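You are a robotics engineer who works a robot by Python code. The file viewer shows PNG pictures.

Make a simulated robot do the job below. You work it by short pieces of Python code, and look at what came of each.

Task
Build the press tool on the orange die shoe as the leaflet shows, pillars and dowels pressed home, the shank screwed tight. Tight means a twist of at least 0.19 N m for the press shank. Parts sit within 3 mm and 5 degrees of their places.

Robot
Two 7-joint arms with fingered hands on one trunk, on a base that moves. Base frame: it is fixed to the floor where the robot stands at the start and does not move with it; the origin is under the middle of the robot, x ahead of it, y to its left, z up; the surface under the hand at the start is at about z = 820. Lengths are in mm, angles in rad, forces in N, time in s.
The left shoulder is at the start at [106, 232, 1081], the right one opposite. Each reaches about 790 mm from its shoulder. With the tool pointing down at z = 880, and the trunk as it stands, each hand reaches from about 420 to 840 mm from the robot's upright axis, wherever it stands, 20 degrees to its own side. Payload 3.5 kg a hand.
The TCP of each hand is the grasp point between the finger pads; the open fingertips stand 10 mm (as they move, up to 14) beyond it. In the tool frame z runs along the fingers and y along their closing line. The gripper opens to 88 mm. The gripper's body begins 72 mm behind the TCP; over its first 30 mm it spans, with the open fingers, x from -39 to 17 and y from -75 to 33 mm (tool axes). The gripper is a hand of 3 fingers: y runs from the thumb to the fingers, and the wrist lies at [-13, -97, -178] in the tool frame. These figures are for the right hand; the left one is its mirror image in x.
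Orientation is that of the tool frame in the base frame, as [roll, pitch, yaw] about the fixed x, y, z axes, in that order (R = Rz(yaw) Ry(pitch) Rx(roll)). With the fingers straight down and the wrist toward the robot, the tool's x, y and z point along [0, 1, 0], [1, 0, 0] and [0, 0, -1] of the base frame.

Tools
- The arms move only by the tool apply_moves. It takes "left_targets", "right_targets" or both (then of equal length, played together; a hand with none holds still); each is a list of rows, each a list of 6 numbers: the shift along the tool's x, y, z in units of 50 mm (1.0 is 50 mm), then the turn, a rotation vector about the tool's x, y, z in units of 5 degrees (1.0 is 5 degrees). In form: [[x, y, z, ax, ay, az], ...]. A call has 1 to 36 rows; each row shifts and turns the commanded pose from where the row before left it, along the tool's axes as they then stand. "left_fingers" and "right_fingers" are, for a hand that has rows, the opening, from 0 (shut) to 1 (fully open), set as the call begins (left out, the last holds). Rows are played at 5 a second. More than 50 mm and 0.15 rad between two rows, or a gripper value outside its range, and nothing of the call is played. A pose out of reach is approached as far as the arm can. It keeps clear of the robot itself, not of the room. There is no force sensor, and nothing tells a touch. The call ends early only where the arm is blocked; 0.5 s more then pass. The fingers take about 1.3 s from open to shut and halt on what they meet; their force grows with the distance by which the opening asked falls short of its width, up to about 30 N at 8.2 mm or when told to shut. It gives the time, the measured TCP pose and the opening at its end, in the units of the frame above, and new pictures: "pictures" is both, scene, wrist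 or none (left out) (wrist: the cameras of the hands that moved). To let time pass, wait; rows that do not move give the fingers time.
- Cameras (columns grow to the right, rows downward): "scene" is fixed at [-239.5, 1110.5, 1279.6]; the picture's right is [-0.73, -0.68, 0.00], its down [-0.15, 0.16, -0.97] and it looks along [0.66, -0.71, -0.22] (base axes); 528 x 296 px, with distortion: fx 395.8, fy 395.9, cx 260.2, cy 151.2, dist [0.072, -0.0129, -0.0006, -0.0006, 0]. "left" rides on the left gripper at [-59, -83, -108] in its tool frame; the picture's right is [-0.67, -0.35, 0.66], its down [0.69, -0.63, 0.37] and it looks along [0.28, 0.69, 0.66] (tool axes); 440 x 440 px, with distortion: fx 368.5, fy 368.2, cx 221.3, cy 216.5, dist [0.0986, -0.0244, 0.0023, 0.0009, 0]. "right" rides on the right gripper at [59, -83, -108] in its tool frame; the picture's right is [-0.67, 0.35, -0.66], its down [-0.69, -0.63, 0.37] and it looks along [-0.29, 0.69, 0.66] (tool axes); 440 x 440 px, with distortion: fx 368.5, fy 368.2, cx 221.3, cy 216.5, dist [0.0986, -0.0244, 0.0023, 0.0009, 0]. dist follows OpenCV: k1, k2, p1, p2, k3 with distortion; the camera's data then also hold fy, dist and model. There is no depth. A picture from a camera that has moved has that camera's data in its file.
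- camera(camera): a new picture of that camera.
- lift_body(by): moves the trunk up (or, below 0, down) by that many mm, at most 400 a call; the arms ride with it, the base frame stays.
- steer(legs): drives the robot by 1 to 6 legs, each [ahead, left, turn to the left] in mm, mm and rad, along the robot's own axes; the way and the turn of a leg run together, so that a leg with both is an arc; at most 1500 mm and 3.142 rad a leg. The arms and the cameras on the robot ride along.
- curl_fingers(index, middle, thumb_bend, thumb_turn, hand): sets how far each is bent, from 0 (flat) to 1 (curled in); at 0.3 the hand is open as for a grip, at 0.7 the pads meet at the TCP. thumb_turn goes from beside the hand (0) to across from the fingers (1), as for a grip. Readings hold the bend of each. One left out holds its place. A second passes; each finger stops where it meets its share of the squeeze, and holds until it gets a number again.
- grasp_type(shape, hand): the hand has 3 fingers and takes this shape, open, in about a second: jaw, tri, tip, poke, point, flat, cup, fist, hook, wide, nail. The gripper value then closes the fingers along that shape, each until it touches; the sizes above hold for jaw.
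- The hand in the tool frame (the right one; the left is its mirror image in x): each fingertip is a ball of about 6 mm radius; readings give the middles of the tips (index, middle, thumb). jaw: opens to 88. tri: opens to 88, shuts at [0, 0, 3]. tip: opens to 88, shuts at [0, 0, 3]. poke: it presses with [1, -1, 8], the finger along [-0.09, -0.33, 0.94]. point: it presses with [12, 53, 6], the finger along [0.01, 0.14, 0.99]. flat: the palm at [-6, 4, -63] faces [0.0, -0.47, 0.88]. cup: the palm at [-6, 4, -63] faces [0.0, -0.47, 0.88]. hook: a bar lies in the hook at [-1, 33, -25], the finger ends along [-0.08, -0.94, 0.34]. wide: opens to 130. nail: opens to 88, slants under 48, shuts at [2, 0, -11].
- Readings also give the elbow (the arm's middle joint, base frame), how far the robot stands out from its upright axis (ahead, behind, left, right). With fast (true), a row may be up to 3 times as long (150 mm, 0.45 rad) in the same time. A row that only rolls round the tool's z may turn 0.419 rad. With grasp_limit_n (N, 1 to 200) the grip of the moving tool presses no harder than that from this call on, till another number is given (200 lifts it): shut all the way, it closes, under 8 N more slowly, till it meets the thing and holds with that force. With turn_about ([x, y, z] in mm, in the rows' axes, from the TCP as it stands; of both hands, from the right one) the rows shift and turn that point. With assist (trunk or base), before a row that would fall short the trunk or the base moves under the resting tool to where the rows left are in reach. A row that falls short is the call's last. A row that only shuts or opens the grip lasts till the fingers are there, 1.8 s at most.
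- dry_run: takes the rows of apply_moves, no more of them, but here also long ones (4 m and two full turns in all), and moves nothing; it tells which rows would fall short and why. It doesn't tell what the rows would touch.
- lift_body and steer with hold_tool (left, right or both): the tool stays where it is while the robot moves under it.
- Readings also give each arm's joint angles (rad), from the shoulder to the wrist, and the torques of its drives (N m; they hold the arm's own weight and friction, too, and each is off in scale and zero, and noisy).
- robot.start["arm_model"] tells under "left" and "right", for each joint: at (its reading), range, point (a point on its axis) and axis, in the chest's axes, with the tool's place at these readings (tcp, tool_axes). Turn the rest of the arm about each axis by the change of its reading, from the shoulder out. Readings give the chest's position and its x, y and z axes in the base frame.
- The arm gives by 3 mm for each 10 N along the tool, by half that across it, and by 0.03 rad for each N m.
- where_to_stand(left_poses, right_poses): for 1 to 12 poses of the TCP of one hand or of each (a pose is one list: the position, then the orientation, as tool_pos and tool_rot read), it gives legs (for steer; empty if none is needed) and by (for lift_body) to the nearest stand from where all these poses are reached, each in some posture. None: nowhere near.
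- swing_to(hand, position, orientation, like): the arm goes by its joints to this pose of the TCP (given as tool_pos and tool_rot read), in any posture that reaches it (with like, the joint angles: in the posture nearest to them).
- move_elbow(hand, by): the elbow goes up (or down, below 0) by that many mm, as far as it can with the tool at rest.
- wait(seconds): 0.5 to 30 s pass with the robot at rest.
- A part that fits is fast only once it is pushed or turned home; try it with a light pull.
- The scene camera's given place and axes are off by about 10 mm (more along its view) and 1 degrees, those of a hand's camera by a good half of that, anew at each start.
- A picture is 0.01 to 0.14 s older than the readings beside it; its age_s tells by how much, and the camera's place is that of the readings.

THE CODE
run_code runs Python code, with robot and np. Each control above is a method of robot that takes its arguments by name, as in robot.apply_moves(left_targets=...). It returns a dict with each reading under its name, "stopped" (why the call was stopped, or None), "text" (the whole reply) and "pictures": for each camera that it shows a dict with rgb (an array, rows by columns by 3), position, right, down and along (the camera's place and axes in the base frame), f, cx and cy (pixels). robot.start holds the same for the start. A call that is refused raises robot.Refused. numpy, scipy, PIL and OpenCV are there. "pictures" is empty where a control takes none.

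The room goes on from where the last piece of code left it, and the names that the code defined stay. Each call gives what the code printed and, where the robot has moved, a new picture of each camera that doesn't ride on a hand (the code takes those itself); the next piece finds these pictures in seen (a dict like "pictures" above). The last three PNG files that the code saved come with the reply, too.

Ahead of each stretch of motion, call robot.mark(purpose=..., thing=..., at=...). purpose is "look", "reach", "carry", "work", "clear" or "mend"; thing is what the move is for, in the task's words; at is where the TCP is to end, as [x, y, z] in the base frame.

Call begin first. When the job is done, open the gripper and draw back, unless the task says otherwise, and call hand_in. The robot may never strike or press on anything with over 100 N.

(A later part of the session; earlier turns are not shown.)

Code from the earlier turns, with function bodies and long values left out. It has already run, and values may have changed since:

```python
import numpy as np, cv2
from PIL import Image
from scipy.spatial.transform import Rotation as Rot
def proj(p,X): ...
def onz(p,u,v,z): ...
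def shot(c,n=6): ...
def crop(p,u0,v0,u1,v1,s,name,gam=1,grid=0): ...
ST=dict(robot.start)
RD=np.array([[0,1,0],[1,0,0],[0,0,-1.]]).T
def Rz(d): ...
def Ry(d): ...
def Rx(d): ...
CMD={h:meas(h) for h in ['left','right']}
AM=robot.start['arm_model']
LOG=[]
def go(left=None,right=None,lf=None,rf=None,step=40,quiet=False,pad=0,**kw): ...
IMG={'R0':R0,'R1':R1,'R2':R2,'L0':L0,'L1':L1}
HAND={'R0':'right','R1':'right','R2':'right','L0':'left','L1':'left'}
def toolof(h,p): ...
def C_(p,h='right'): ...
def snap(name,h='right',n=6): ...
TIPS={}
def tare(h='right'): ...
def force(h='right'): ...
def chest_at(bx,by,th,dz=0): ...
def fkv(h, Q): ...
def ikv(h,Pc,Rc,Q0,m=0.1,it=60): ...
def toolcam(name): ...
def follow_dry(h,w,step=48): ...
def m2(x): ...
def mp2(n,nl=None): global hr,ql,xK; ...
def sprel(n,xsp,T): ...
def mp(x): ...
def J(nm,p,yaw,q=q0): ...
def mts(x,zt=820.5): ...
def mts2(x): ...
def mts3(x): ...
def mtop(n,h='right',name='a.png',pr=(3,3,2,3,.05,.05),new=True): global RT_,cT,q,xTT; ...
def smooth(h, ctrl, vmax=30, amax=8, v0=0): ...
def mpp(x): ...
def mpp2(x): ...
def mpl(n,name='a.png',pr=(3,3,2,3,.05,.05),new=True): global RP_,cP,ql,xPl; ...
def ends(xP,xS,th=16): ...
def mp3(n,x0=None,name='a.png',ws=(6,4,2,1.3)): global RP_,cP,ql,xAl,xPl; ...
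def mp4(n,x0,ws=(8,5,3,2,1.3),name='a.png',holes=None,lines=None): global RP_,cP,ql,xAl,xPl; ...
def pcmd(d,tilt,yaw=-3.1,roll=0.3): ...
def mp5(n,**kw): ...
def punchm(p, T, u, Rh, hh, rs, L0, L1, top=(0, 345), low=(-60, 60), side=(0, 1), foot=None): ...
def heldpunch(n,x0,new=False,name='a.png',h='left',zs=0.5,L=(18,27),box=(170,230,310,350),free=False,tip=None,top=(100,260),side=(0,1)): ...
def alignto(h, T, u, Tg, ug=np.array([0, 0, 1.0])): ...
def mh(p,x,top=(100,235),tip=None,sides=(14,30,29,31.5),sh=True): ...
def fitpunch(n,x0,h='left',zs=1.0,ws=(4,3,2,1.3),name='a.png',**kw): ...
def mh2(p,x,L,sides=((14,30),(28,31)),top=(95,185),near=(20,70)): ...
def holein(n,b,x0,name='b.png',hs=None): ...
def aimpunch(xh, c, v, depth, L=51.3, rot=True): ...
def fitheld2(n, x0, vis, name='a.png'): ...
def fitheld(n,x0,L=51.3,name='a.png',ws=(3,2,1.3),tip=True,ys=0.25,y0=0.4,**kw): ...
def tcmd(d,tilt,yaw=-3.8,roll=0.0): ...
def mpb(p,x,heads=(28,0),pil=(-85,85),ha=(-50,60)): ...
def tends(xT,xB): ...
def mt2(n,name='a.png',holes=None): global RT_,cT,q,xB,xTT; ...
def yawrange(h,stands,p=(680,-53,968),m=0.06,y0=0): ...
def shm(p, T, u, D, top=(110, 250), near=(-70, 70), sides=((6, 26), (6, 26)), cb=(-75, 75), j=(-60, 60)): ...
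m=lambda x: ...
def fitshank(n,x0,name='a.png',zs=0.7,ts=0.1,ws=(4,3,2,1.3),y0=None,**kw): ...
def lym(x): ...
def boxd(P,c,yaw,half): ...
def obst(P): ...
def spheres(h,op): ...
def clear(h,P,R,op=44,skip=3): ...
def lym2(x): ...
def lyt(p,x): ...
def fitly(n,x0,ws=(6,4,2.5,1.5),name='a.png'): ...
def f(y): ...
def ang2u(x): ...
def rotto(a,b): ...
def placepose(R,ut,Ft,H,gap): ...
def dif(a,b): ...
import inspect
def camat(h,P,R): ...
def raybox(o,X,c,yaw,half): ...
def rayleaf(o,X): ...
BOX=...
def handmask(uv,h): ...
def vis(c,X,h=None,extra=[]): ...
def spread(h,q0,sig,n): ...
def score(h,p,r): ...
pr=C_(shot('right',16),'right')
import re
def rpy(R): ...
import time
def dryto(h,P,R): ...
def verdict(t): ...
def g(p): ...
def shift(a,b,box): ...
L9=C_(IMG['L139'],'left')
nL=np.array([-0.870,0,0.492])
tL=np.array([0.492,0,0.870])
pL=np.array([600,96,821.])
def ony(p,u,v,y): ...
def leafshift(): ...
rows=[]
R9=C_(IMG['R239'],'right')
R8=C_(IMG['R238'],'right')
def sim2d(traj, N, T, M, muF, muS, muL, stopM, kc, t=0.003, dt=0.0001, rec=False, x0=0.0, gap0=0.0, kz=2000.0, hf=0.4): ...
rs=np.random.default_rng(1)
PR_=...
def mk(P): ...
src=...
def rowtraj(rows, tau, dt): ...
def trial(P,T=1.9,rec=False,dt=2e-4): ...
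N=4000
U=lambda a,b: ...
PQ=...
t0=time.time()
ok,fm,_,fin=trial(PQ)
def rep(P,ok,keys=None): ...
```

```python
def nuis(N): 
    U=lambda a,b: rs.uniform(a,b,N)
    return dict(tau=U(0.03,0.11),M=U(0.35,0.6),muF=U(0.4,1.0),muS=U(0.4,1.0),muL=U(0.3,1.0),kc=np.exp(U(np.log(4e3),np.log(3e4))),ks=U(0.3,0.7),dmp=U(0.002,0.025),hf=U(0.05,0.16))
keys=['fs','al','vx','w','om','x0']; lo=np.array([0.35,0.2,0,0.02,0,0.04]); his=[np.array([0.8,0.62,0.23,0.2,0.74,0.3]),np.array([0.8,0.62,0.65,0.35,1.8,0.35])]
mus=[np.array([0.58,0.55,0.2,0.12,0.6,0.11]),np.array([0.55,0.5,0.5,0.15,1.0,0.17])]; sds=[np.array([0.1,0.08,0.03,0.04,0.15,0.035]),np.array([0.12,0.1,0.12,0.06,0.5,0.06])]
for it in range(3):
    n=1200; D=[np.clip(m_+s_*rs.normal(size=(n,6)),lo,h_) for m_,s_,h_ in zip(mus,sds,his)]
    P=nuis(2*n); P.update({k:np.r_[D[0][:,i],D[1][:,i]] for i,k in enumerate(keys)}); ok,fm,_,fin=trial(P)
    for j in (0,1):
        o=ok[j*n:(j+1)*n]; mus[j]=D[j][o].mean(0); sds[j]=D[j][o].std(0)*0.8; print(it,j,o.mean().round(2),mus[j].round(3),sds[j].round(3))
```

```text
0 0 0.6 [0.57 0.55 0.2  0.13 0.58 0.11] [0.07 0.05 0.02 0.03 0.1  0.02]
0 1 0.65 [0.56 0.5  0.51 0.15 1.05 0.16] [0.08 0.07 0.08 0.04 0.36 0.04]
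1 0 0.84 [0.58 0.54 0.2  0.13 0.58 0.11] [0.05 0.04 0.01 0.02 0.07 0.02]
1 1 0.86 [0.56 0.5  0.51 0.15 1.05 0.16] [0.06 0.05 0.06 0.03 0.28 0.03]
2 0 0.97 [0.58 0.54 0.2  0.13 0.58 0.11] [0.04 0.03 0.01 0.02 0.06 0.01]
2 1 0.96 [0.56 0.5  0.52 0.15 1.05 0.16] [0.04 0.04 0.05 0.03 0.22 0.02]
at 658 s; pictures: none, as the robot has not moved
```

```python
def onx(c,u,v,x):
    xn=cv2.undistortPoints(np.array([[[u,v]]],float),np.array([[c['f'],0,c['cx']],[0,c['fy'],c['cy']],[0,0,1]]),np.array(c['dist'],float))[0,0]
    d=c['right']*xn[0]+c['down']*xn[1]+c['along']; o=c['position']; return o+d*(x-o[0])/d[0]
T9=toolcam('L139')
for nm,uv,x in [('PIP',(176,209),-12),('DIP',(217,250),-11),('tip',(233,286),-5),('base',(98,175),-8)]: print('crossed',nm,onx(T9,*uv,x).round(1))
T7=toolcam('R237')
for nm,uv,x in [('PIP',(270,170),13),('DIP',(237,197),11),('tip',(225,224),4.8),('thumb IP',(187,329),8)]: print('half open',nm,onx(T7,*uv,x).round(1))
ks_=[k for k in IMG if k in TIPS and 4<TIPS[k][0][1]<10 and abs(TIPS[k][0][2]-3)<1.5]; print([(k,TIPS[k][0].tolist(),TIPS[k][2].tolist()) for k in ks_][:12])
```

```text
crossed PIP [-12.   20.4 -27.1]
crossed DIP [-11.    6.7 -10.2]
crossed tip [-5.  -2.9  0.1]
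crossed base [ -8.   25.2 -56.5]
half open PIP [ 13.   36.7 -31.1]
half open DIP [ 11.  34. -10.]
half open tip [ 4.8 27.4  1.2]
half open thumb IP [  8.  -36.8 -17.6]
[('R30', [4.1, 5.4, 3.1], [0.4, -8.0, 1.8]), ('R31', [4.1, 5.4, 3.1], [0.4, -8.0, 1.8]), ('R32', [4.1, 5.4, 3.1], [0.4, -8.0, 1.8]), ('R33', [4.1, 5.4, 3.1], [0.2, -8.2, 3.4]), ('R34', [4.1, 5.4, 3.1], [-0.1, -8.5, 3.1]), ('R35', [4.1, 5.4, 3.1], [-0.1, -8.5, 3.1]), ('R36', [4.0, 5.7, 3.5], [-0.6, -6.0, 1.3]), ('R37', [4.0, 5.7, 3.5], [-0.6, -6.0, 1.3]), ('R38', [4.0, 5.7, 3.5], [-0.6, -6.0, 1.3]), ('R39', [4.0, 5.7, 3.5], [0.7, -5.0, 1.4]), ('R40', [4.0, 5.7, 3.5], [0.7, -5.0, 1.4]), ('R41', [4.0, 5.7, 3.5], [0.7, -5.0, 1.4])]
at 658 s; pictures: none, as the robot has not moved
```

```python
OFL=np.array([5,-0.5,2.])
Ph=np.array([745,308,1103.]); Rh=Ry(2)@RD
w=smooth('left',[((684,150,1058),Rz(16)@Ry(-20)@RD),((700,240,1108),Rz(6)@Ry(-7)@RD),(Ph-OFL,Rh)],vmax=32,amax=9)
print(len(w),follow_dry('left',w)); print([clear('left',a+OFL,b,44,0) for a,b,c in w]); print([clear('left',a+OFL,b,10,0)[0] for a,b,c in w])
Pg=pL+tL*265-nL*1.5+[0,212,0]; Rg=Ry(8)@RD; print(Pg)
print(follow_dry('left',w+[(Pg-OFL-Rg[:,2]*3,Rg,15),(Pg-OFL+[0,0,45],Rg,15)]))
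```

```text
10 (10, 'every row is in reach\nleft fingertips at the last pose, as now bent (base frame): [[743.0, 303.0, 1104.0], [749.0, 318.0, 1101.0], [752.0, 309.0, 1106.0]]')
[(-6, 'leaflet', 0), (4, 'leaflet', 0), (15, 'leaflet', 0), (21, 'leaflet', 0), (24, 'leaflet', 0), (24, 'leaflet', 0), (17, 'leaflet', 0), (14, 'leaflet', 1), (15, 'leaflet', 1), (16, 'leaflet', 0)]
[-1, 13, 26, 33, 37, 35, 26, 15, 9, 8]
[ 731.68  308.   1050.81]
(17, 'every row is in reach\nleft fingertips at the last pose, as now bent (base frame): [[730.0, 303.0, 1097.0], [735.0, 318.0, 1093.0], [739.0, 309.0, 1098.0]]')
at 658 s; pictures: scene
```

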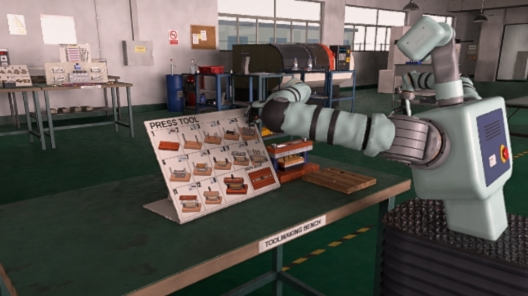

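```python
robot.mark(purpose='mend',thing='leaflet stand, to use as a dustpan for the shank',at=Ph.tolist())
r=go(left=smooth('left',[((684,140,1048),Rz(18)@Ry(-22)@RD)],vmax=25,amax=12),quiet=True)
w=smooth('left',[((700,240,1108),Rz(6)@Ry(-7)@RD),(Ph-OFL,Rh)],vmax=32,amax=10)
r=go(left=w,lf=0.5)
pl=snap('L142','left'); crop(pl,0,0,440,440,2,'l.png',gam=1,grid=40)
ps=shot('scene',8); crop(ps,130,40,330,240,5,'s.png',gam=0.8,grid=20)
```

```text
["left joints allow a turn about the tool's z of: [2.793, -0.698]"]
left t 661.8 pos [ 744.4  309.4 1104.1] err [4.4 0.9 3.1] deg [-0.29 -0.19 -0.1 ] w 41.6 q [ 1.87  0.99 -0.89  0.78  1.81 -1.75  0.72]
["left joints allow a turn about the tool's z of: [0.349, -1.047]"]
L142 tool [ 745.12  309.42 1103.64] err [5.12 0.92 2.64] [-0.27 -0.04  0.03] tips [[-5.4, 27.8, 4.2], [9.4, 28.5, 4.0], [-0.4, -27.5, 3.0]]
at 662 s; pictures: scene, l.png, s.png
```

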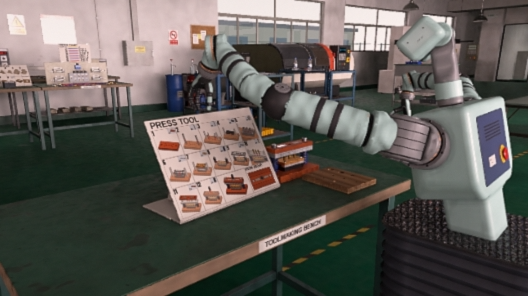

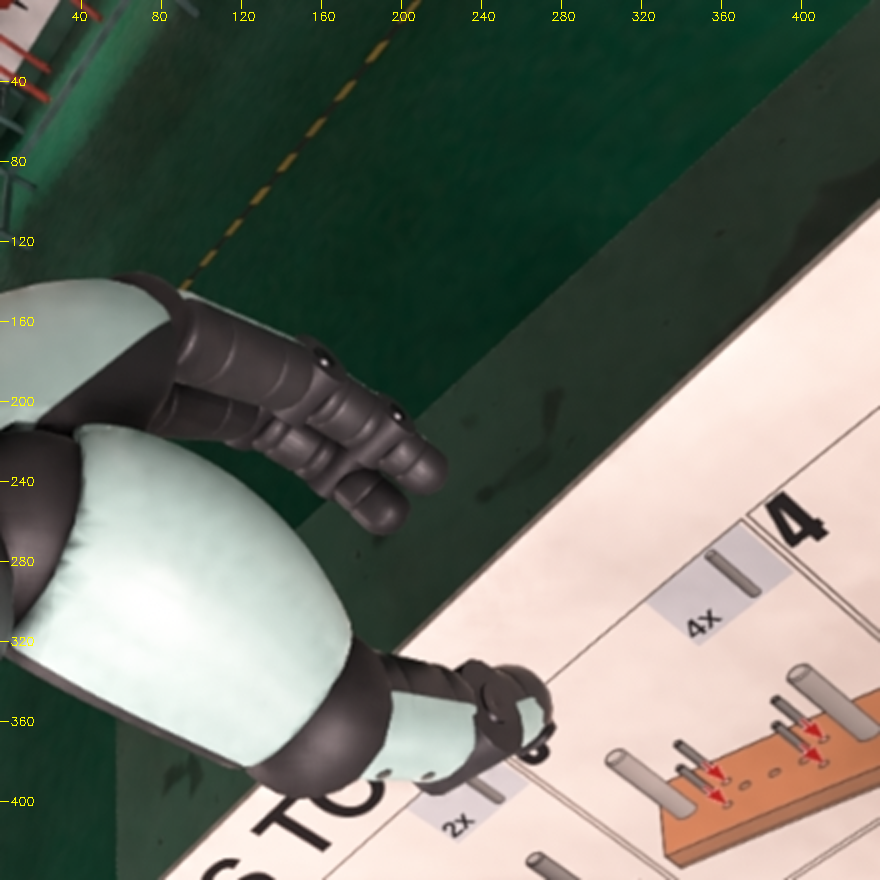

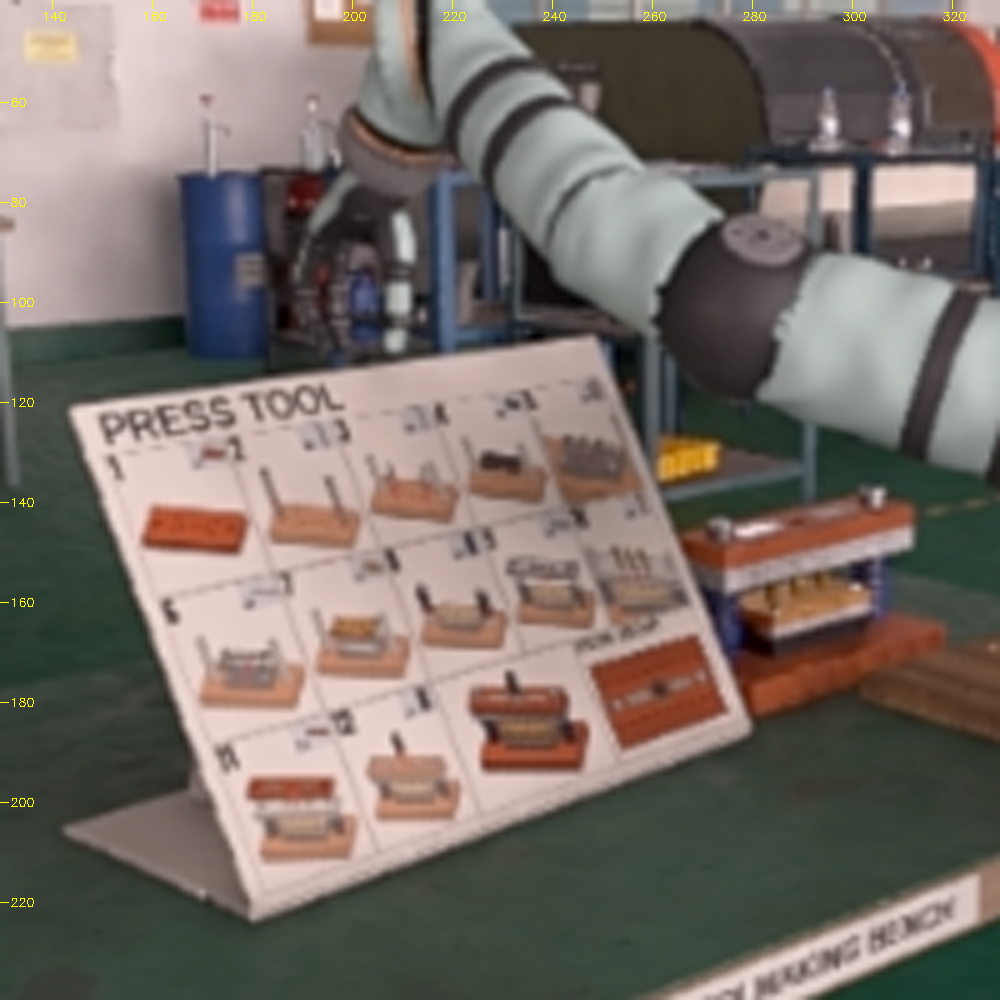

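```python
def ray(c,u,v):
    xn=cv2.undistortPoints(np.array([[[u,v]]],float),np.array([[c['f'],0,c['cx']],[0,c['fy'],c['cy']],[0,0,1]]),np.array(c['dist'],float))[0,0]
    return c['right']*xn[0]+c['down']*xn[1]+c['along']
def onpl(c,u,v,p0,n): d=ray(c,u,v); o=c['position']; return o+d*((p0-o)@n)/(d@n)
nL=np.array([-0.866,0,0.5]); tL=np.array([0.5,0,0.866]); pL=np.array([599.5,96,821.5])
L2=C_(IMG['L142'],'left')
for nm,uv in [('edge',(438,106)),('edge',(300,231)),('edge',(200,324)),('edge',(90,434)),('c3 TR',(371,259.5)),('c4 TL',(374,257)),('line',(274,341)),('line',(438,205)),('2/3 line',(258,381)),('2/3 line',(332,438))]:
    X=onpl(L2,*uv,pL,nL); print(nm,X.round(1),'s',((X-pL)@tL).round(1))
for nm,c,uvs in [('L140',C_(IMG['L140'],'left'),[(192,99),(219,175),(346,361)]),('L141',C_(IMG['L141'],'left'),[(180,96),(206,176),(339,372)]),('L139',L9,[(24.5,65),(54,116),(262.5,365.5)])]:
    print(nm,[(onpl(c,*uv,pL,nL).round(1).tolist(),((onpl(c,*uv,pL,nL)-pL)@tL).round(1)) for uv in uvs])
```

```text
edge [ 752.3  209.8 1086.1] s 305.5
edge [ 752.1  274.6 1085.8] s 305.2
edge [ 752.   337.4 1085.7] s 305.0
edge [ 750.9  425.3 1083.7] s 302.7
c3 TR [ 736.5  264.  1058.8] s 274.0
c4 TL [ 736.5  262.4 1058.8] s 274.1
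line [ 736.2  321.5 1058.3] s 273.4
line [ 736.7  231.5 1059.2] s 274.4
2/3 line [ 730.7  343.7 1048.7] s 262.3
2/3 line [ 704.   344.7 1002.4] s 208.9
L140 [([752.5, 94.6, 1086.5], np.float64(306.0)), ([736.7, 104.4, 1059.1], np.float64(274.3)), ([692.3, 104.2, 982.2], np.float64(185.6))]
L141 [([751.3, 93.9, 1084.4], np.float64(303.6)), ([736.2, 104.5, 1058.3], np.float64(273.4)), ([692.7, 104.2, 983.0], np.float64(186.5))]
L139 [([751.7, 98.0, 1085.1], np.float64(304.4)), ([736.0, 108.0, 1057.9], np.float64(273.0)), ([599.2, 97.8, 820.9], np.float64(-0.6))]
at 662 s; pictures: none, as the robot has not moved
```

```python
OFL=np.array([5,0.5,2.5])
Pg=pL+tL*267-nL*1.5; Pg[1]=304; Rg=Ry(8)@RD; Tg=Pg-Rg[:,2]*3; print(Tg)
robot.mark(purpose='mend',thing='leaflet stand, to use as a dustpan for the shank',at=Tg.round().tolist())
r=go(left=smooth('left',[(Tg-OFL,Rg)],vmax=18,amax=7),lf=0.36)
pl=snap('L143','left'); crop(pl,0,0,440,440,2,'l0.png',gam=1,grid=40)
sA=shot('scene',12)
r=go(left=[(CMD['left'][0],None)],lf=0,grasp_limit_n=26,pad=2); tare('left')
pl=snap('L144','left'); crop(pl,0,0,440,440,2,'l.png',gam=1,grid=40); print(leafshift())
```

```text
[ 734.72  304.   1054.94]
left t 663.9 pos [ 736.9  302.1 1053.6] err [ 7.18 -1.4   1.16] deg [-0.23 -0.    0.13] w 30.0 q [ 1.78  1.   -0.9   0.86  1.85 -1.8   0.79]
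["left joints allow a turn about the tool's z of: [0.524, -1.047]"]
L143 tool [ 734.45  301.51 1051.69] err [ 4.73 -1.99 -0.76] [-0.12 -0.14  0.05] tips [[-4.5, 22.3, 3.9], [9.2, 20.8, 3.8], [0.0, -22.5, 2.3]]
left t 665.9 pos [ 736.1  302.3 1053. ] err [ 6.38 -1.2   0.56] deg [-0.17  0.23  0.13] w 0.0 q [ 1.79  0.99 -0.9   0.84  1.86 -1.81  0.79]
["left joints allow a turn about the tool's z of: [0.524, -1.047]"]
L144 tool [ 734.33  302.26 1053.45] err [ 4.62 -1.24  1.01] [-0.19  0.34 -0.03] tips [[-4.0, 2.7, 3.8], [11.1, 3.8, 2.0], [-0.1, -6.5, 1.9]]
[[0.05000000074505806, -0.25999999046325684], [-0.30000001192092896, -0.18000000715255737], [-0.05000000074505806, -0.03999999910593033], [0.20999999344348907, -0.1899999976158142]]
at 666 s; pictures: scene, l0.png, l.png
```

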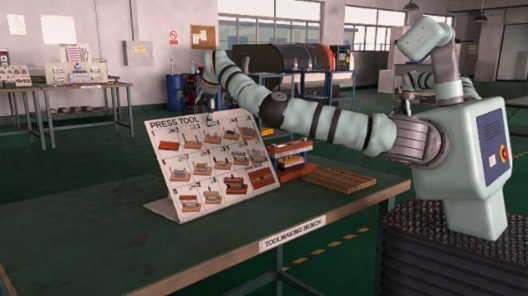

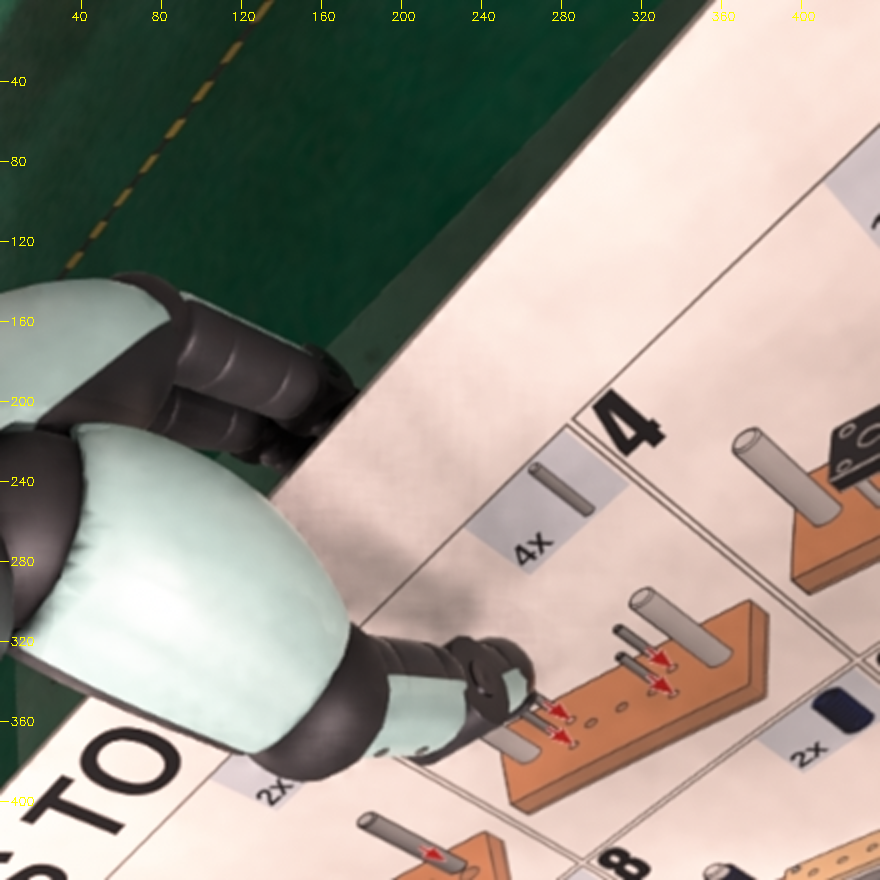

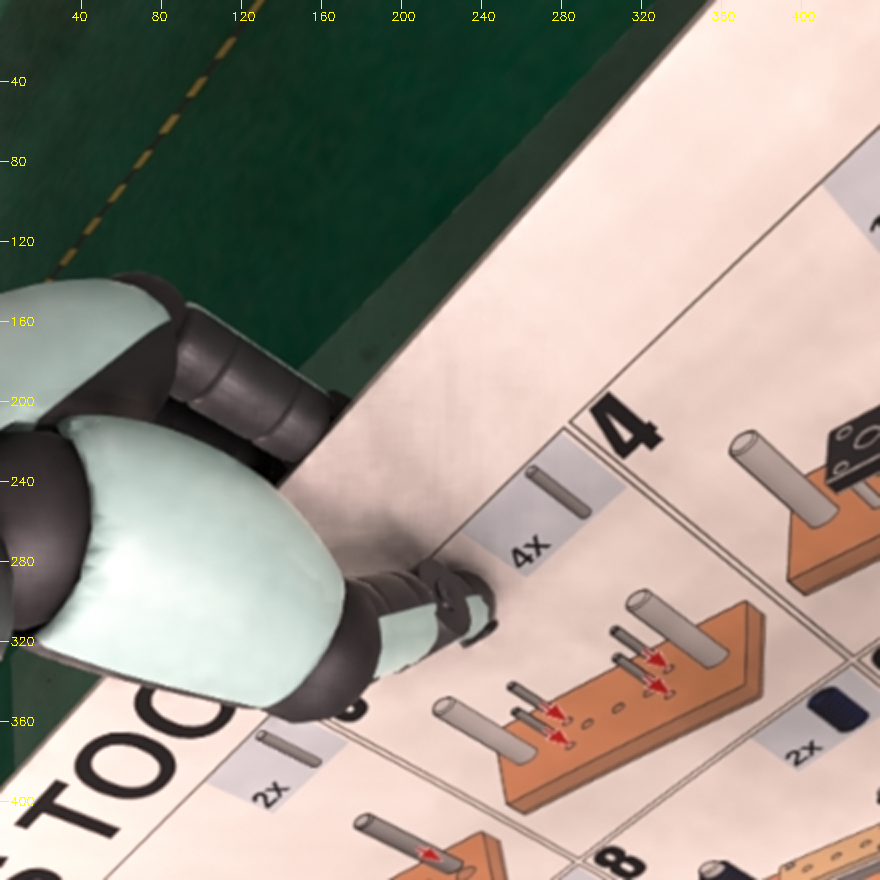

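```python
from scipy.optimize import least_squares
LO=np.array([599.5,305,821.]); cref=C_(IMG['L143'],'left'); gref=g(IMG['L143'])
def norm(a): 
    b=a-cv2.GaussianBlur(a,(0,0),6); s=np.sqrt(cv2.GaussianBlur(b*b,(0,0),12))+4; return np.clip(128+45*b/s,0,255).astype(np.uint8)
mask=np.zeros((440,440),np.uint8); cv2.fillPoly(mask,[np.array([(436,55),(235,245),(275,330),(280,380),(215,395),(160,400),(150,432),(432,432)],np.int32)],255)
cv2.fillPoly(mask,[np.array([(4,410),(40,365),(100,390),(100,432),(4,432)],np.int32)],255)
fp=cv2.goodFeaturesToTrack(gref,90,0.03,8,mask=mask,blockSize=5)[:,0]; FP=np.array([onpl(cref,u,v,pL,nL) for u,v in fp])-LO; print(len(FP))
UU,VV=np.meshgrid(np.arange(440.),np.arange(440.))
XN=cv2.undistortPoints(np.c_[UU.ravel(),VV.ravel()][:,None],np.array([[cref['f'],0,cref['cx']],[0,cref['fy'],cref['cy']],[0,0,1]]),np.array(cref['dist'],float))[:,0]
def leafpose(name,x0):
    # leaflet frame in the tool frame: x=[t,rotvec]
    c=toolcam(name); D=XN[:,:1]*c['right']+XN[:,1:]*c['down']+c['along']; gi=norm(g(IMG[name])); x=np.array(x0,float)
    for it in range(5):
        R=Rot.from_rotvec(x[3:]).as_matrix(); o=R.T@(c['position']-x[:3])+LO; d=D@R; X=o+d*(((pL-o)@nL)/(d@nL))[:,None]
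        uv=proj(cref,X).astype(np.float32).reshape(440,440,2); wv=norm(cv2.remap(gref,uv[...,0],uv[...,1],cv2.INTER_LINEAR,borderMode=cv2.BORDER_REPLICATE))
        p0=proj(c,x[:3]+FP@R.T).astype(np.float32); k=(p0>6).all(1)&(p0<434).all(1)
        p1,st,er=cv2.calcOpticalFlowPyrLK(wv,gi,p0[k][:,None],None,winSize=(17,17),maxLevel=3 if it<2 else 0); kk=(st[:,0]>0)&(er[:,0]<np.quantile(er,0.85))
        s=least_squares(lambda x:(proj(c,x[:3]+FP[k][kk]@Rot.from_rotvec(x[3:]).as_matrix().T)-p1[kk,0]).ravel(),x,loss='soft_l1',f_scale=0.4,x_scale=[1,1,1,.005,.005,.005]); x=s.x
    return x,np.median(np.abs(s.fun)),kk.sum()
def leafrep(name,x0):
    x,e,n=leafpose(name,x0); R=Rot.from_rotvec(x[3:]).as_matrix(); P_,R_=toolof('left',IMG[name]); Rw=R_@R; Pw=P_+R_@x[:3]
    tip=R.T@(np.array([1.5,0,3])-x[:3])+LO; al=np.degrees(np.arctan2((R@tL)[1],-(R@tL)[2])); ypr=Rot.from_matrix(Rw).as_euler('ZYX',degrees=True)
    print(name,'res %.2f n %d'%(e,n),'pinch s %.1f y %.1f off %.1f'%((tip-pL)@tL,tip[1]-305,(tip-pL)@nL),'alpha %.1f'%al,'yaw,nosedown,roll',ypr.round(1),'V',Pw.round(1),'lip',(Pw+Rw@[192,0,0]).round(1))
    return x,Pw,Rw
P_,R_=toolof('left',IMG['L143']); xL=np.r_[R_.T@(LO-P_),Rot.from_matrix(R_.T).as_rotvec()]
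leafrep('L143',xL); xL,_,_=leafrep('L144',xL)
robot.mark(purpose='mend',thing='leaflet stand, to use as a dustpan for the shank',at=(Tg+[0,0,35]).round().tolist())
r=go(left=smooth('left',[(CMD['left'][0]+[-6,3,35],None)],vmax=10,amax=4)); force('left')
pl=snap('L145','left'); crop(pl,0,0,440,440,2,'l.png',gam=1,grid=40); xL5,_,_=leafrep('L145',xL)
ps=shot('scene',8); crop(ps,130,40,330,240,5,'s.png',gam=0.8,grid=20)
```

```text
77
numpy/_core/fromnumeric.py:3860: RuntimeWarning: Mean of empty slice.
  return _methods._mean(a, axis=axis, dtype=dtype,
numpy/_core/_methods.py:144: RuntimeWarning: invalid value encountered in scalar divide
  ret = ret.dtype.type(ret / rcount)
L143 res nan n 0 pinch s 264.0 y -2.0 off -2.9 alpha 22.1 yaw,nosedown,roll [-0.  0.  0.] V [599.5 305.  821. ] lip [791.5 305.  821. ]
L144 res 0.02 n 64 pinch s 263.5 y -2.6 off -3.6 alpha 21.3 yaw,nosedown,roll [-0.2 -0.3 -0.1] V [600.3 306.5 822.8] lip [792.3 305.9 823.8]
left t 667.4 pos [ 728.4  306.4 1089.2] err [ 4.68 -0.1   1.76] deg [-0.29 -0.12  0.01] w 0.0 q [ 1.86  0.99 -0.89  0.79  1.89 -1.89  0.79]
["left joints allow a turn about the tool's z of: [0.349, -1.047]"]
force on thing ~ [-1.1 -0.9  0.7] dtau [ 1.32 -1.27  0.33 -0.24  0.12 -0.12  0.13]
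L145 tool [ 727.16  304.67 1089.07] err [ 3.44 -1.83  1.63] [-0.23 -0.05 -0.04] tips [[-5.3, 1.8, 3.9], [10.7, 2.0, 2.4], [-0.1, -6.5, 1.9]]
L145 res 3.49 n 57 pinch s 258.0 y 1.3 off -5.9 alpha 21.7 yaw,nosedown,roll [-7.3 -0.9 -6.9] V [593.8 295.1 864.7] lip [784.2 270.7 867.9]
at 667 s; pictures: scene, l.png, s.png
```

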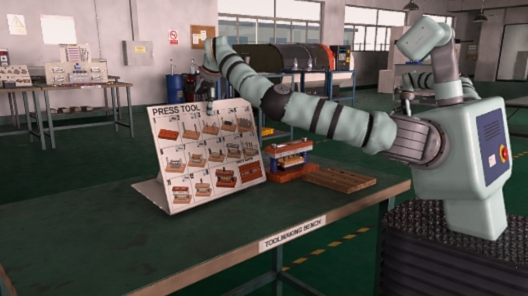

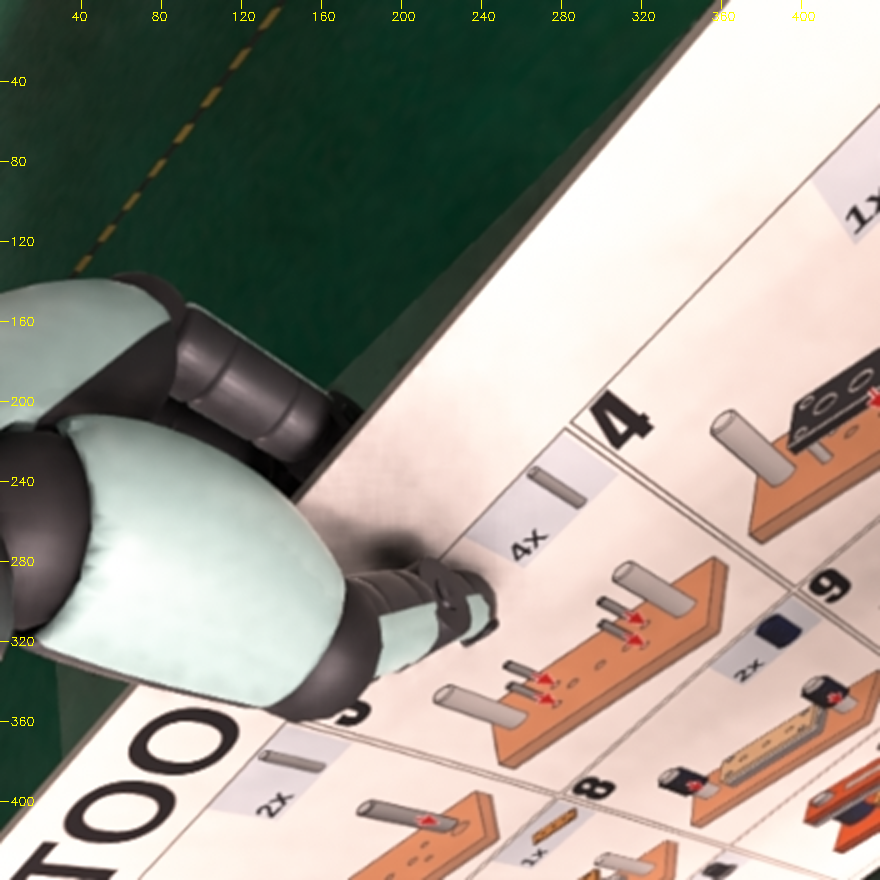

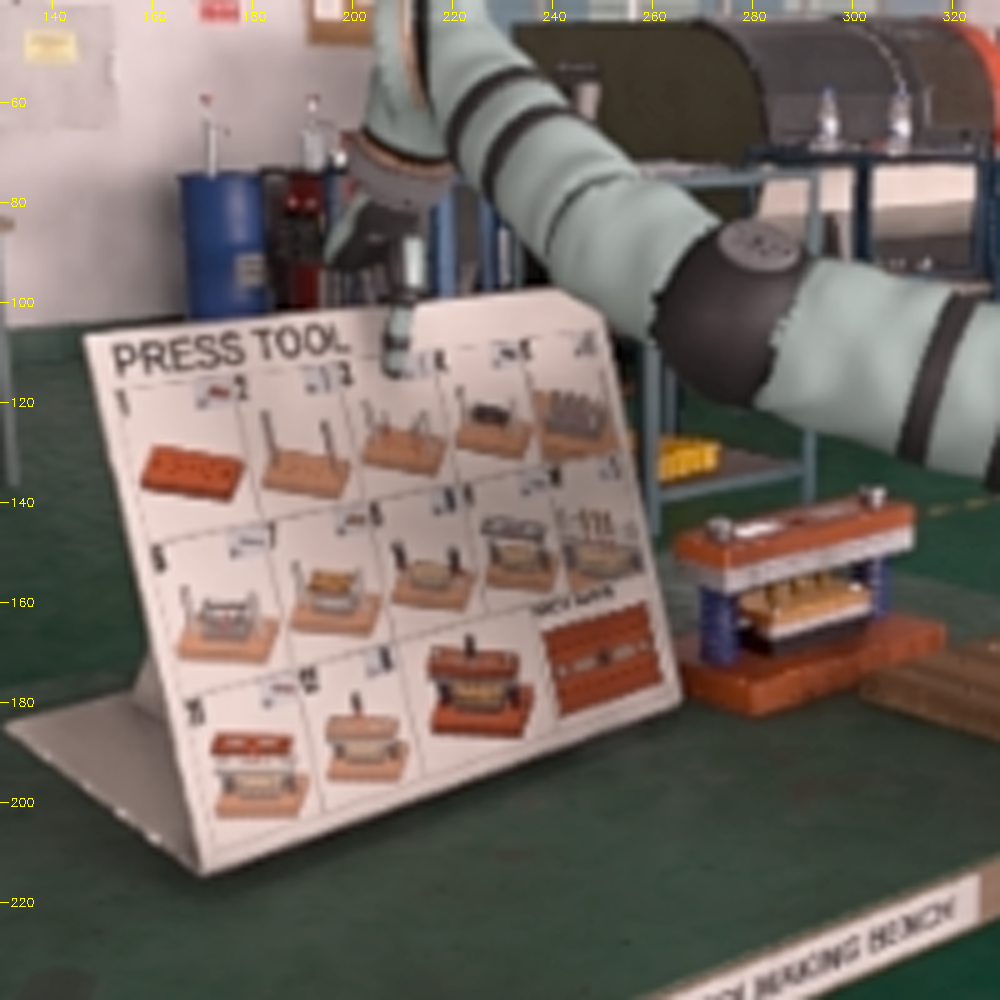

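```python
def hinge(x,da):
    Rr=Rx(da); p=np.array([1.5,0,3.]); return np.r_[p+Rr@(x[:3]-p),(Rot.from_matrix(Rr)*Rot.from_rotvec(x[3:])).as_rotvec()]
def leafauto(name,x0=None,das=(-30,-22,-15,-8,0,8)):
    x0=xL if x0 is None else x0; best=None
    for da in das:
        try: x,e,n=leafpose(name,hinge(x0,da))
        except Exception: continue
        if n>15 and (best is None or e<best[1]): best=(x,e)
        if best and best[1]<0.12: break
    return leafrep(name,best[0])
xL5,_,_=leafauto('L145',das=(-15,-22,-8))
```

```text
L145 res 0.04 n 62 pinch s 263.3 y -2.6 off -3.3 alpha 7.6 yaw,nosedown,roll [  2.7 -14.4   0.8] V [652.9 308.5 832.9] lip [838.6 317.3 880.8]
at 667 s; pictures: none, as the robot has not moved
```

```python
tp=np.array([(x,y,z) for x in (-700,-500,-300) for y in (-700,-300,100,500) for z in (0,)],float); sc=[]
for k,p in IMG.items():
    if k in HAND:
        c=C_(p,HAND[k]); uv=proj(c,tp); okk=(uv>0).all(1)&(uv<440).all(1)&~handmask(uv,HAND[k])&~raybox(np.array(c['position']),tp,*BOX[-1]); sc.append((okk.sum(),k))
sc.sort(reverse=True); print(sc[:8])
ims=[]
for n,k in sc[:2]+[(0,'R239')]:
    c=C_(IMG[k],HAND[k]); a=crop(c,0,0,440,440,1.5,None,gam=0.7)
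    for X,(u,v) in zip(tp,proj(c,tp)):
        if 0<u<440 and 0<v<440: cv2.circle(a,(int(u*1.5),int(v*1.5)),3,(255,0,0),-1)
    ims.append(a)
Image.fromarray(np.hstack(ims)).save('b.png')
a=crop(ps,0,0,528,296,2,None,gam=0.7)
for X,(u,v) in zip(tp,proj(ps,tp)):
    if 0<u<528 and 0<v<296: cv2.circle(a,(int(u*2),int(v*2)),3,(255,0,0),-1)
print(onz(ps,527,200,0).round(),onz(ps,527,150,0).round(),onz(ps,527,295,0).round())
```

```text
[(np.int64(5), 'R206'), (np.int64(5), 'R205'), (np.int64(5), 'R204'), (np.int64(5), 'R203'), (np.int64(5), 'R196'), (np.int64(5), 'R195'), (np.int64(5), 'R194'), (np.int64(5), 'R193')]
[  375. -3172.     0.] [  813. -5608.     0.] [   57. -1376.    -0.]
at 667 s; pictures: b.png
```

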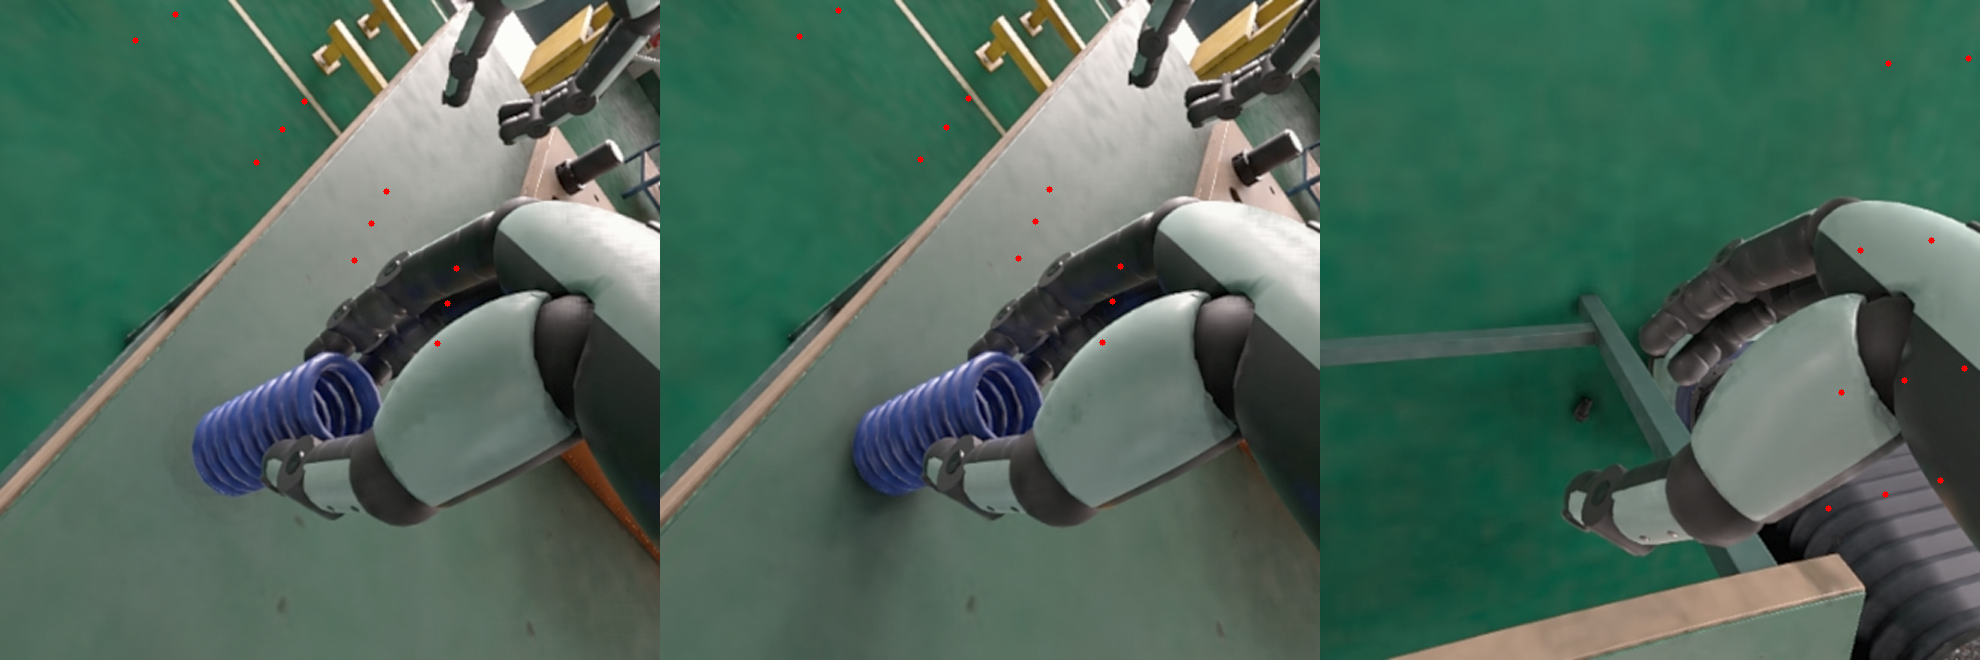

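```python
def ikpath(h,q0,poses,stand,m=0.08):
    cp_,cR_=chest_at(*stand); q=np.array(q0,float)[None]; out=[]
    for P,R in poses:
        q,e=ikv(h,(cR_.T@(np.array(P)-cp_))[None],(cR_.T@R)[None],q,m,it=30); _,_,PP,_=fkv(h,q); out.append((q[0].copy(),e[0],cp_+PP[0]@cR_.T))
    return out
def interp(ctrl,step=25):
    out=[]
    for a,b in zip(ctrl,ctrl[1:]):
        n=int(max(np.linalg.norm(np.array(b[0])-a[0])/step,Rot.from_matrix(b[1]@a[1].T).magnitude()/0.08))+1; rv=Rot.from_matrix(b[1]@a[1].T).as_rotvec()
        out+=[(np.array(a[0])+(np.array(b[0])-a[0])*k/n,Rot.from_rotvec(rv*k/n).as_matrix()@a[1]) for k in range(1,n+1)]
    return out
np.set_printoptions(linewidth=200)
print(np.array(AM['left']['range']).round(2).tolist())
qL=np.array(ST['left_joint angles']); R8_=Ry(8)@RD
o1=ikpath('left',qL,interp([((697,332,1089),R8_),((560,400,1125),R8_),((370,470,1110),R8_)]),(0,0,0,0))
for q,e,PP in o1[::3]+o1[-1:]: print(q.round(2),round(e,1),'elbow',PP[3].round())
ps2=interp([((370,470,960),R8_),((330,490,600),R8_),((220,470,300),R8_),((134,470,225),Ry(6)@RD),((274,470,335),Ry(-27)@RD)])
o2=ikpath('left',o1[-1][0],ps2,(0,0,0,-150))
for (q,e,PP),(P,R) in list(zip(o2,ps2))[::2]: print(P.round(),q.round(2),round(e,1),'elbow',PP[3].round())
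```

```text
[[-1.15, 2.97], [-0.4, 2.57], [-2.57, 2.57], [0.03, 2.51], [-2.86, 2.86], [-2.86, 2.86], [-3.0, 3.0]]
[ 1.86  1.02 -0.89  0.85  1.91 -1.92  0.82] 0.0 elbow [ 353.  386. 1151.]
[ 1.78  1.26 -0.86  1.17  2.07 -2.01  0.97] 0.0 elbow [ 309.  443. 1150.]
[ 1.74  1.47 -0.83  1.38  2.22 -2.05  1.03] 0.0 elbow [ 259.  481. 1157.]
[ 1.63  1.72 -0.79  1.61  2.33 -1.97  1.02] 0.0 elbow [ 191.  512. 1161.]
[ 1.53  2.   -0.79  1.77  2.44 -1.81  0.88] 0.0 elbow [ 111.  520. 1178.]
[ 1.55  2.27 -0.91  1.89  2.54 -1.68  0.68] 0.0 elbow [  33.  506. 1192.]
[ 1.55  2.27 -0.91  1.89  2.54 -1.68  0.68] 0.0 elbow [  33.  506. 1192.]
[367. 471. 936.] [ 1.57  2.31 -1.    1.96  2.49 -1.58  0.63] 0.0 elbow [  22.  504. 1041.]
[362. 474. 888.] [ 1.59  2.36 -1.17  2.07  2.37 -1.38  0.54] 0.0 elbow [   7.  501. 1036.]
[357. 477. 840.] [ 1.59  2.4  -1.33  2.15  2.23 -1.19  0.48] 0.0 elbow [  -2.  499. 1033.]
[351. 479. 792.] [ 1.58  2.4  -1.49  2.2   2.08 -1.01  0.43] 0.0 elbow [  -3.  500. 1030.]
[346. 482. 744.] [ 1.55  2.38 -1.64  2.23  1.9  -0.83  0.41] 0.0 elbow [   4.  503. 1028.]
[341. 485. 696.] [ 1.51  2.32 -1.78  2.23  1.7  -0.64  0.44] 0.0 elbow [  19.  509. 1025.]
[335. 487. 648.] [ 1.48  2.23 -1.93  2.2   1.44 -0.46  0.54] 0.0 elbow [  42.  518. 1018.]
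[330. 490. 600.] [ 1.52  2.12 -2.13  2.13  1.05 -0.32  0.82] 0.0 elbow [  70.  527. 1004.]
[313. 487. 554.] [ 1.7   2.01 -2.49  2.08  0.25 -0.25  1.55] 0.0 elbow [ 97. 532. 989.]
[296. 484. 508.] [ 1.48  1.81 -2.47  2.02 -0.55 -0.39  2.5 ] 0.0 elbow [148. 532. 972.]
[279. 481. 462.] [ 1.26  1.64 -2.41  1.93 -0.69 -0.57  2.8 ] 0.0 elbow [182. 530. 935.]
[262. 478. 415.] [ 1.05  1.5  -2.3   1.82 -0.72 -0.69  2.92] 0.0 elbow [196. 526. 890.]
[245. 475. 369.] [ 0.79  1.4  -2.07  1.68 -0.74 -0.7   2.92] 0.0 elbow [182. 524. 844.]
[228. 472. 323.] [ 0.57  1.28 -1.86  1.51 -0.81 -0.67  2.92] 0.0 elbow [159. 516. 798.]
[203. 470. 285.] [ 0.34  1.17 -1.61  1.34 -0.97 -0.6   2.92] 0.0 elbow [120. 506. 760.]
[168. 470. 255.] [-0.03  1.   -1.04  1.17 -1.47 -0.37  2.92] 0.0 elbow [ 39. 483. 725.]
[134. 470. 225.] [-0.04  0.92 -1.09  1.05 -1.43 -0.47  2.92] 24.3 elbow [ 28. 468. 709.]
[169. 470. 252.] [-0.09  0.97 -1.02  1.16 -1.41 -0.58  2.92] 31.8 elbow [ 23. 479. 724.]
[204. 470. 280.] [-0.11  1.01 -0.97  1.25 -1.38 -0.69  2.92] 40.6 elbow [ 21. 486. 735.]
[239. 470. 308.] [-0.13  1.04 -0.92  1.32 -1.35 -0.79  2.92] 49.6 elbow [ 20. 492. 743.]
[274. 470. 335.] [-0.14  1.06 -0.86  1.38 -1.34 -0.88  2.92] 59.3 elbow [ 20. 495. 747.]
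at 667 s; pictures: none, as the robot has not moved
```

```python
def fkw(h,Q,stand):
    cp_,cR_=chest_at(*stand); P,R,PP,_=fkv(h,np.atleast_2d(Q)); return cp_+P@cR_.T,cR_@R,cp_+PP@cR_.T
def ypr(R): return Rot.from_matrix(R@RD.T).as_euler('ZYX',degrees=True)
st0=(0,0,0,-150)
stroke=interp([((134,470,225),Ry(6)@RD),((274,470,335),Ry(-27)@RD)])
for qi in ([0,0.9,-1.0,1.0,1.8,0.5,0.2],[0,0.6,-0.3,1.0,1.2,0.5,0.2],[0.5,1.0,-1.7,1.0,2.3,0.8,0.2],[-0.2,0.4,0.2,1.0,0.5,0.5,0.2]):
    o=ikpath('left',qi,[((134,470,225),Ry(6)@RD)]*3+stroke,st0)
    print('start',o[2][0].round(2),o[2][2][3].round(),'mid',o[6][0].round(2),'end',o[-1][0].round(2),o[-1][2][3].round(),max(a[1] for a in o[2:]).round(1))
qtop=o1[-1][0]
for Pend,tl in (((200,480,330),0),((260,490,450),0),((260,490,450),-20)):
  for qi in ([0,0.9,-1.0,1.0,1.8,0.5,0.2],[0.5,1.3,-1.7,1.4,2.3,0.8,0.2]):
    qe=ikpath('left',qi,[(Pend,Ry(tl)@RD)]*3,st0)[-1][0]; Q=qtop+(qe-qtop)*np.linspace(0,1,7)[:,None]; P,R,PP=fkw('left',Q,st0)
    print(Pend,tl,qe.round(2)); print('   ',[(p.round().astype(int).tolist(),ypr(r).round().astype(int).tolist()) for p,r in zip(P,R)])
```

```text
start [ 0.01  0.89 -1.17  0.94  1.23  0.53 -0.18] [ 39. 460. 698.] mid [-0.05  0.98 -1.05  1.13  1.19  0.76 -0.33] end [-0.05  1.   -0.96  1.2   1.07  0.98 -0.4 ] [ 37. 485. 728.] 0.0
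start [-0.14  0.79 -0.74  0.93  0.71  0.34  0.11] [  1. 442. 691.] mid [-0.24  0.81 -0.55  1.12  0.69  0.5  -0.04] end [-0.23  0.81 -0.46  1.19  0.63  0.7  -0.12] [-16. 452. 707.] 0.0
start [ 0.34  0.89 -1.96  0.94  1.68  0.9  -0.24] [112. 456. 693.] mid [ 0.37  1.01 -1.88  1.13  1.57  1.19 -0.43] end [ 0.39  1.07 -1.8   1.21  1.43  1.44 -0.54] [129. 490. 736.] 0.0
start [-0.2   0.71 -0.53  0.93  0.24  0.28  0.44] [-15. 428. 685.] mid [-0.29  0.69 -0.31  1.12  0.22  0.41  0.28] end [-0.29  0.65 -0.19  1.19  0.19  0.59  0.17] [-38. 421. 690.] 0.0
(200, 480, 330) 0 [-0.05  1.25 -1.08  1.49  1.66  0.56 -0.58]
    [([370, 470, 960], [0, 8, 0]), ([443, 464, 873], [-5, 8, -5]), ([484, 466, 758], [-7, 7, -8]), ([481, 473, 629], [-8, 5, -9]), ([430, 481, 503], [-6, 3, -8]), ([333, 485, 398], [-4, 1, -5]), ([200, 480, 330], [0, 0, 0])]
(200, 480, 330) 0 [ 0.45  1.28 -1.86  1.49  1.73  0.93 -0.51]
    [([370, 470, 960], [0, 8, 0]), ([444, 464, 862], [-2, 8, -9]), ([482, 470, 740], [-1, 6, -13]), ([474, 482, 608], [2, 5, -13]), ([417, 493, 485], [3, 3, -9]), ([321, 493, 388], [2, 1, -4]), ([200, 480, 330], [0, 0, 0])]
(260, 490, 450) 0 [-0.01  1.65 -1.05  1.89  2.02  0.53 -0.73]
    [([370, 470, 960], [0, 8, 0]), ([422, 452, 881], [-7, 9, -5]), ([450, 443, 788], [-11, 7, -9]), ([450, 443, 689], [-12, 4, -11]), ([418, 452, 593], [-10, 2, -10]), ([354, 469, 510], [-6, 0, -7]), ([260, 490, 450], [0, 0, 0])]
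(260, 490, 450) 0 [ 0.66  1.68 -1.85  1.9   1.9   0.71 -0.6 ]
    [([370, 470, 960], [0, 8, 0]), ([422, 458, 874], [-4, 8, -7]), ([449, 455, 777], [-5, 6, -11]), ([446, 460, 677], [-4, 4, -12]), ([412, 469, 583], [-3, 2, -10]), ([348, 480, 505], [-1, 0, -6]), ([260, 490, 450], [0, 0, 0])]
(260, 490, 450) -20 [-0.22  1.48 -0.92  1.77  1.45  0.93 -0.58]
    [([370, 470, 960], [0, 8, 0]), ([441, 461, 878], [-4, 6, -3]), ([482, 460, 775], [-7, 2, -5]), ([483, 464, 666], [-9, -3, -5]), ([444, 471, 567], [-9, -9, -5]), ([367, 479, 491], [-6, -15, -3]), ([260, 490, 450], [0, -20, 0])]
(260, 490, 450) -20 [ 0.45  1.55 -1.8   1.78  1.48  1.28 -0.62]
    [([370, 470, 960], [0, 8, 0]), ([441, 465, 870], [-2, 5, -7]), ([480, 471, 765], [-2, 0, -9]), ([479, 482, 658], [-2, -6, -8]), ([437, 491, 562], [-2, -11, -5]), ([361, 493, 490], [-2, -16, -2]), ([260, 490, 450], [0, -20, 0])]
at 667 s; pictures: none, as the robot has not moved
```

```python
b=np.array([30.6,-27.2,0])
w=smooth('left',[(np.array([660,345,1112])+b-OFL,None),(np.array([540,410,1125])+b-OFL,None),(np.array([390,470,1120])+b-OFL,Ry(4)@RD)],vmax=30,amax=5)
print(len(w),follow_dry('left',w))
robot.mark(purpose='mend',thing='carry the leaflet stand down to the dropped shank',at=[420,443,1120])
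r=go(left=w)
pl=snap('L146','left'); xL6,_,_=leafauto('L146',xL5,das=(0,6,-6))
```

```text
17 (17, 'every row is in reach\nleft fingertips at the last pose, as now bent (base frame): [[422.0, 437.0, 1114.0], [422.0, 453.0, 1115.0], [413.0, 442.0, 1116.0]]')
left t 671.8 pos [ 420.5  442.8 1117.2] err [ 4.9  0.5 -0.3] deg [-0.46  0.1   0.13] w 0.0 q [ 1.59  2.28 -0.94  1.88  2.5  -1.61  0.64]
["left joints allow a turn about the tool's z of: [0.524, -1.92]"]
L146 tool [ 419.12  441.81 1116.19] err [ 3.52 -0.49 -1.31] [-0.31  0.26  0.09] tips [[-5.3, 1.8, 3.9], [10.7, 2.0, 2.4], [-0.1, -6.5, 1.9]]
L146 res 0.05 n 62 pinch s 263.2 y -2.9 off -3.3 alpha 7.6 yaw,nosedown,roll [  2.8 -18.1   0.7] V [361.6 446.  855.8] lip [543.8 455.  915.6]
at 672 s; pictures: scene
```

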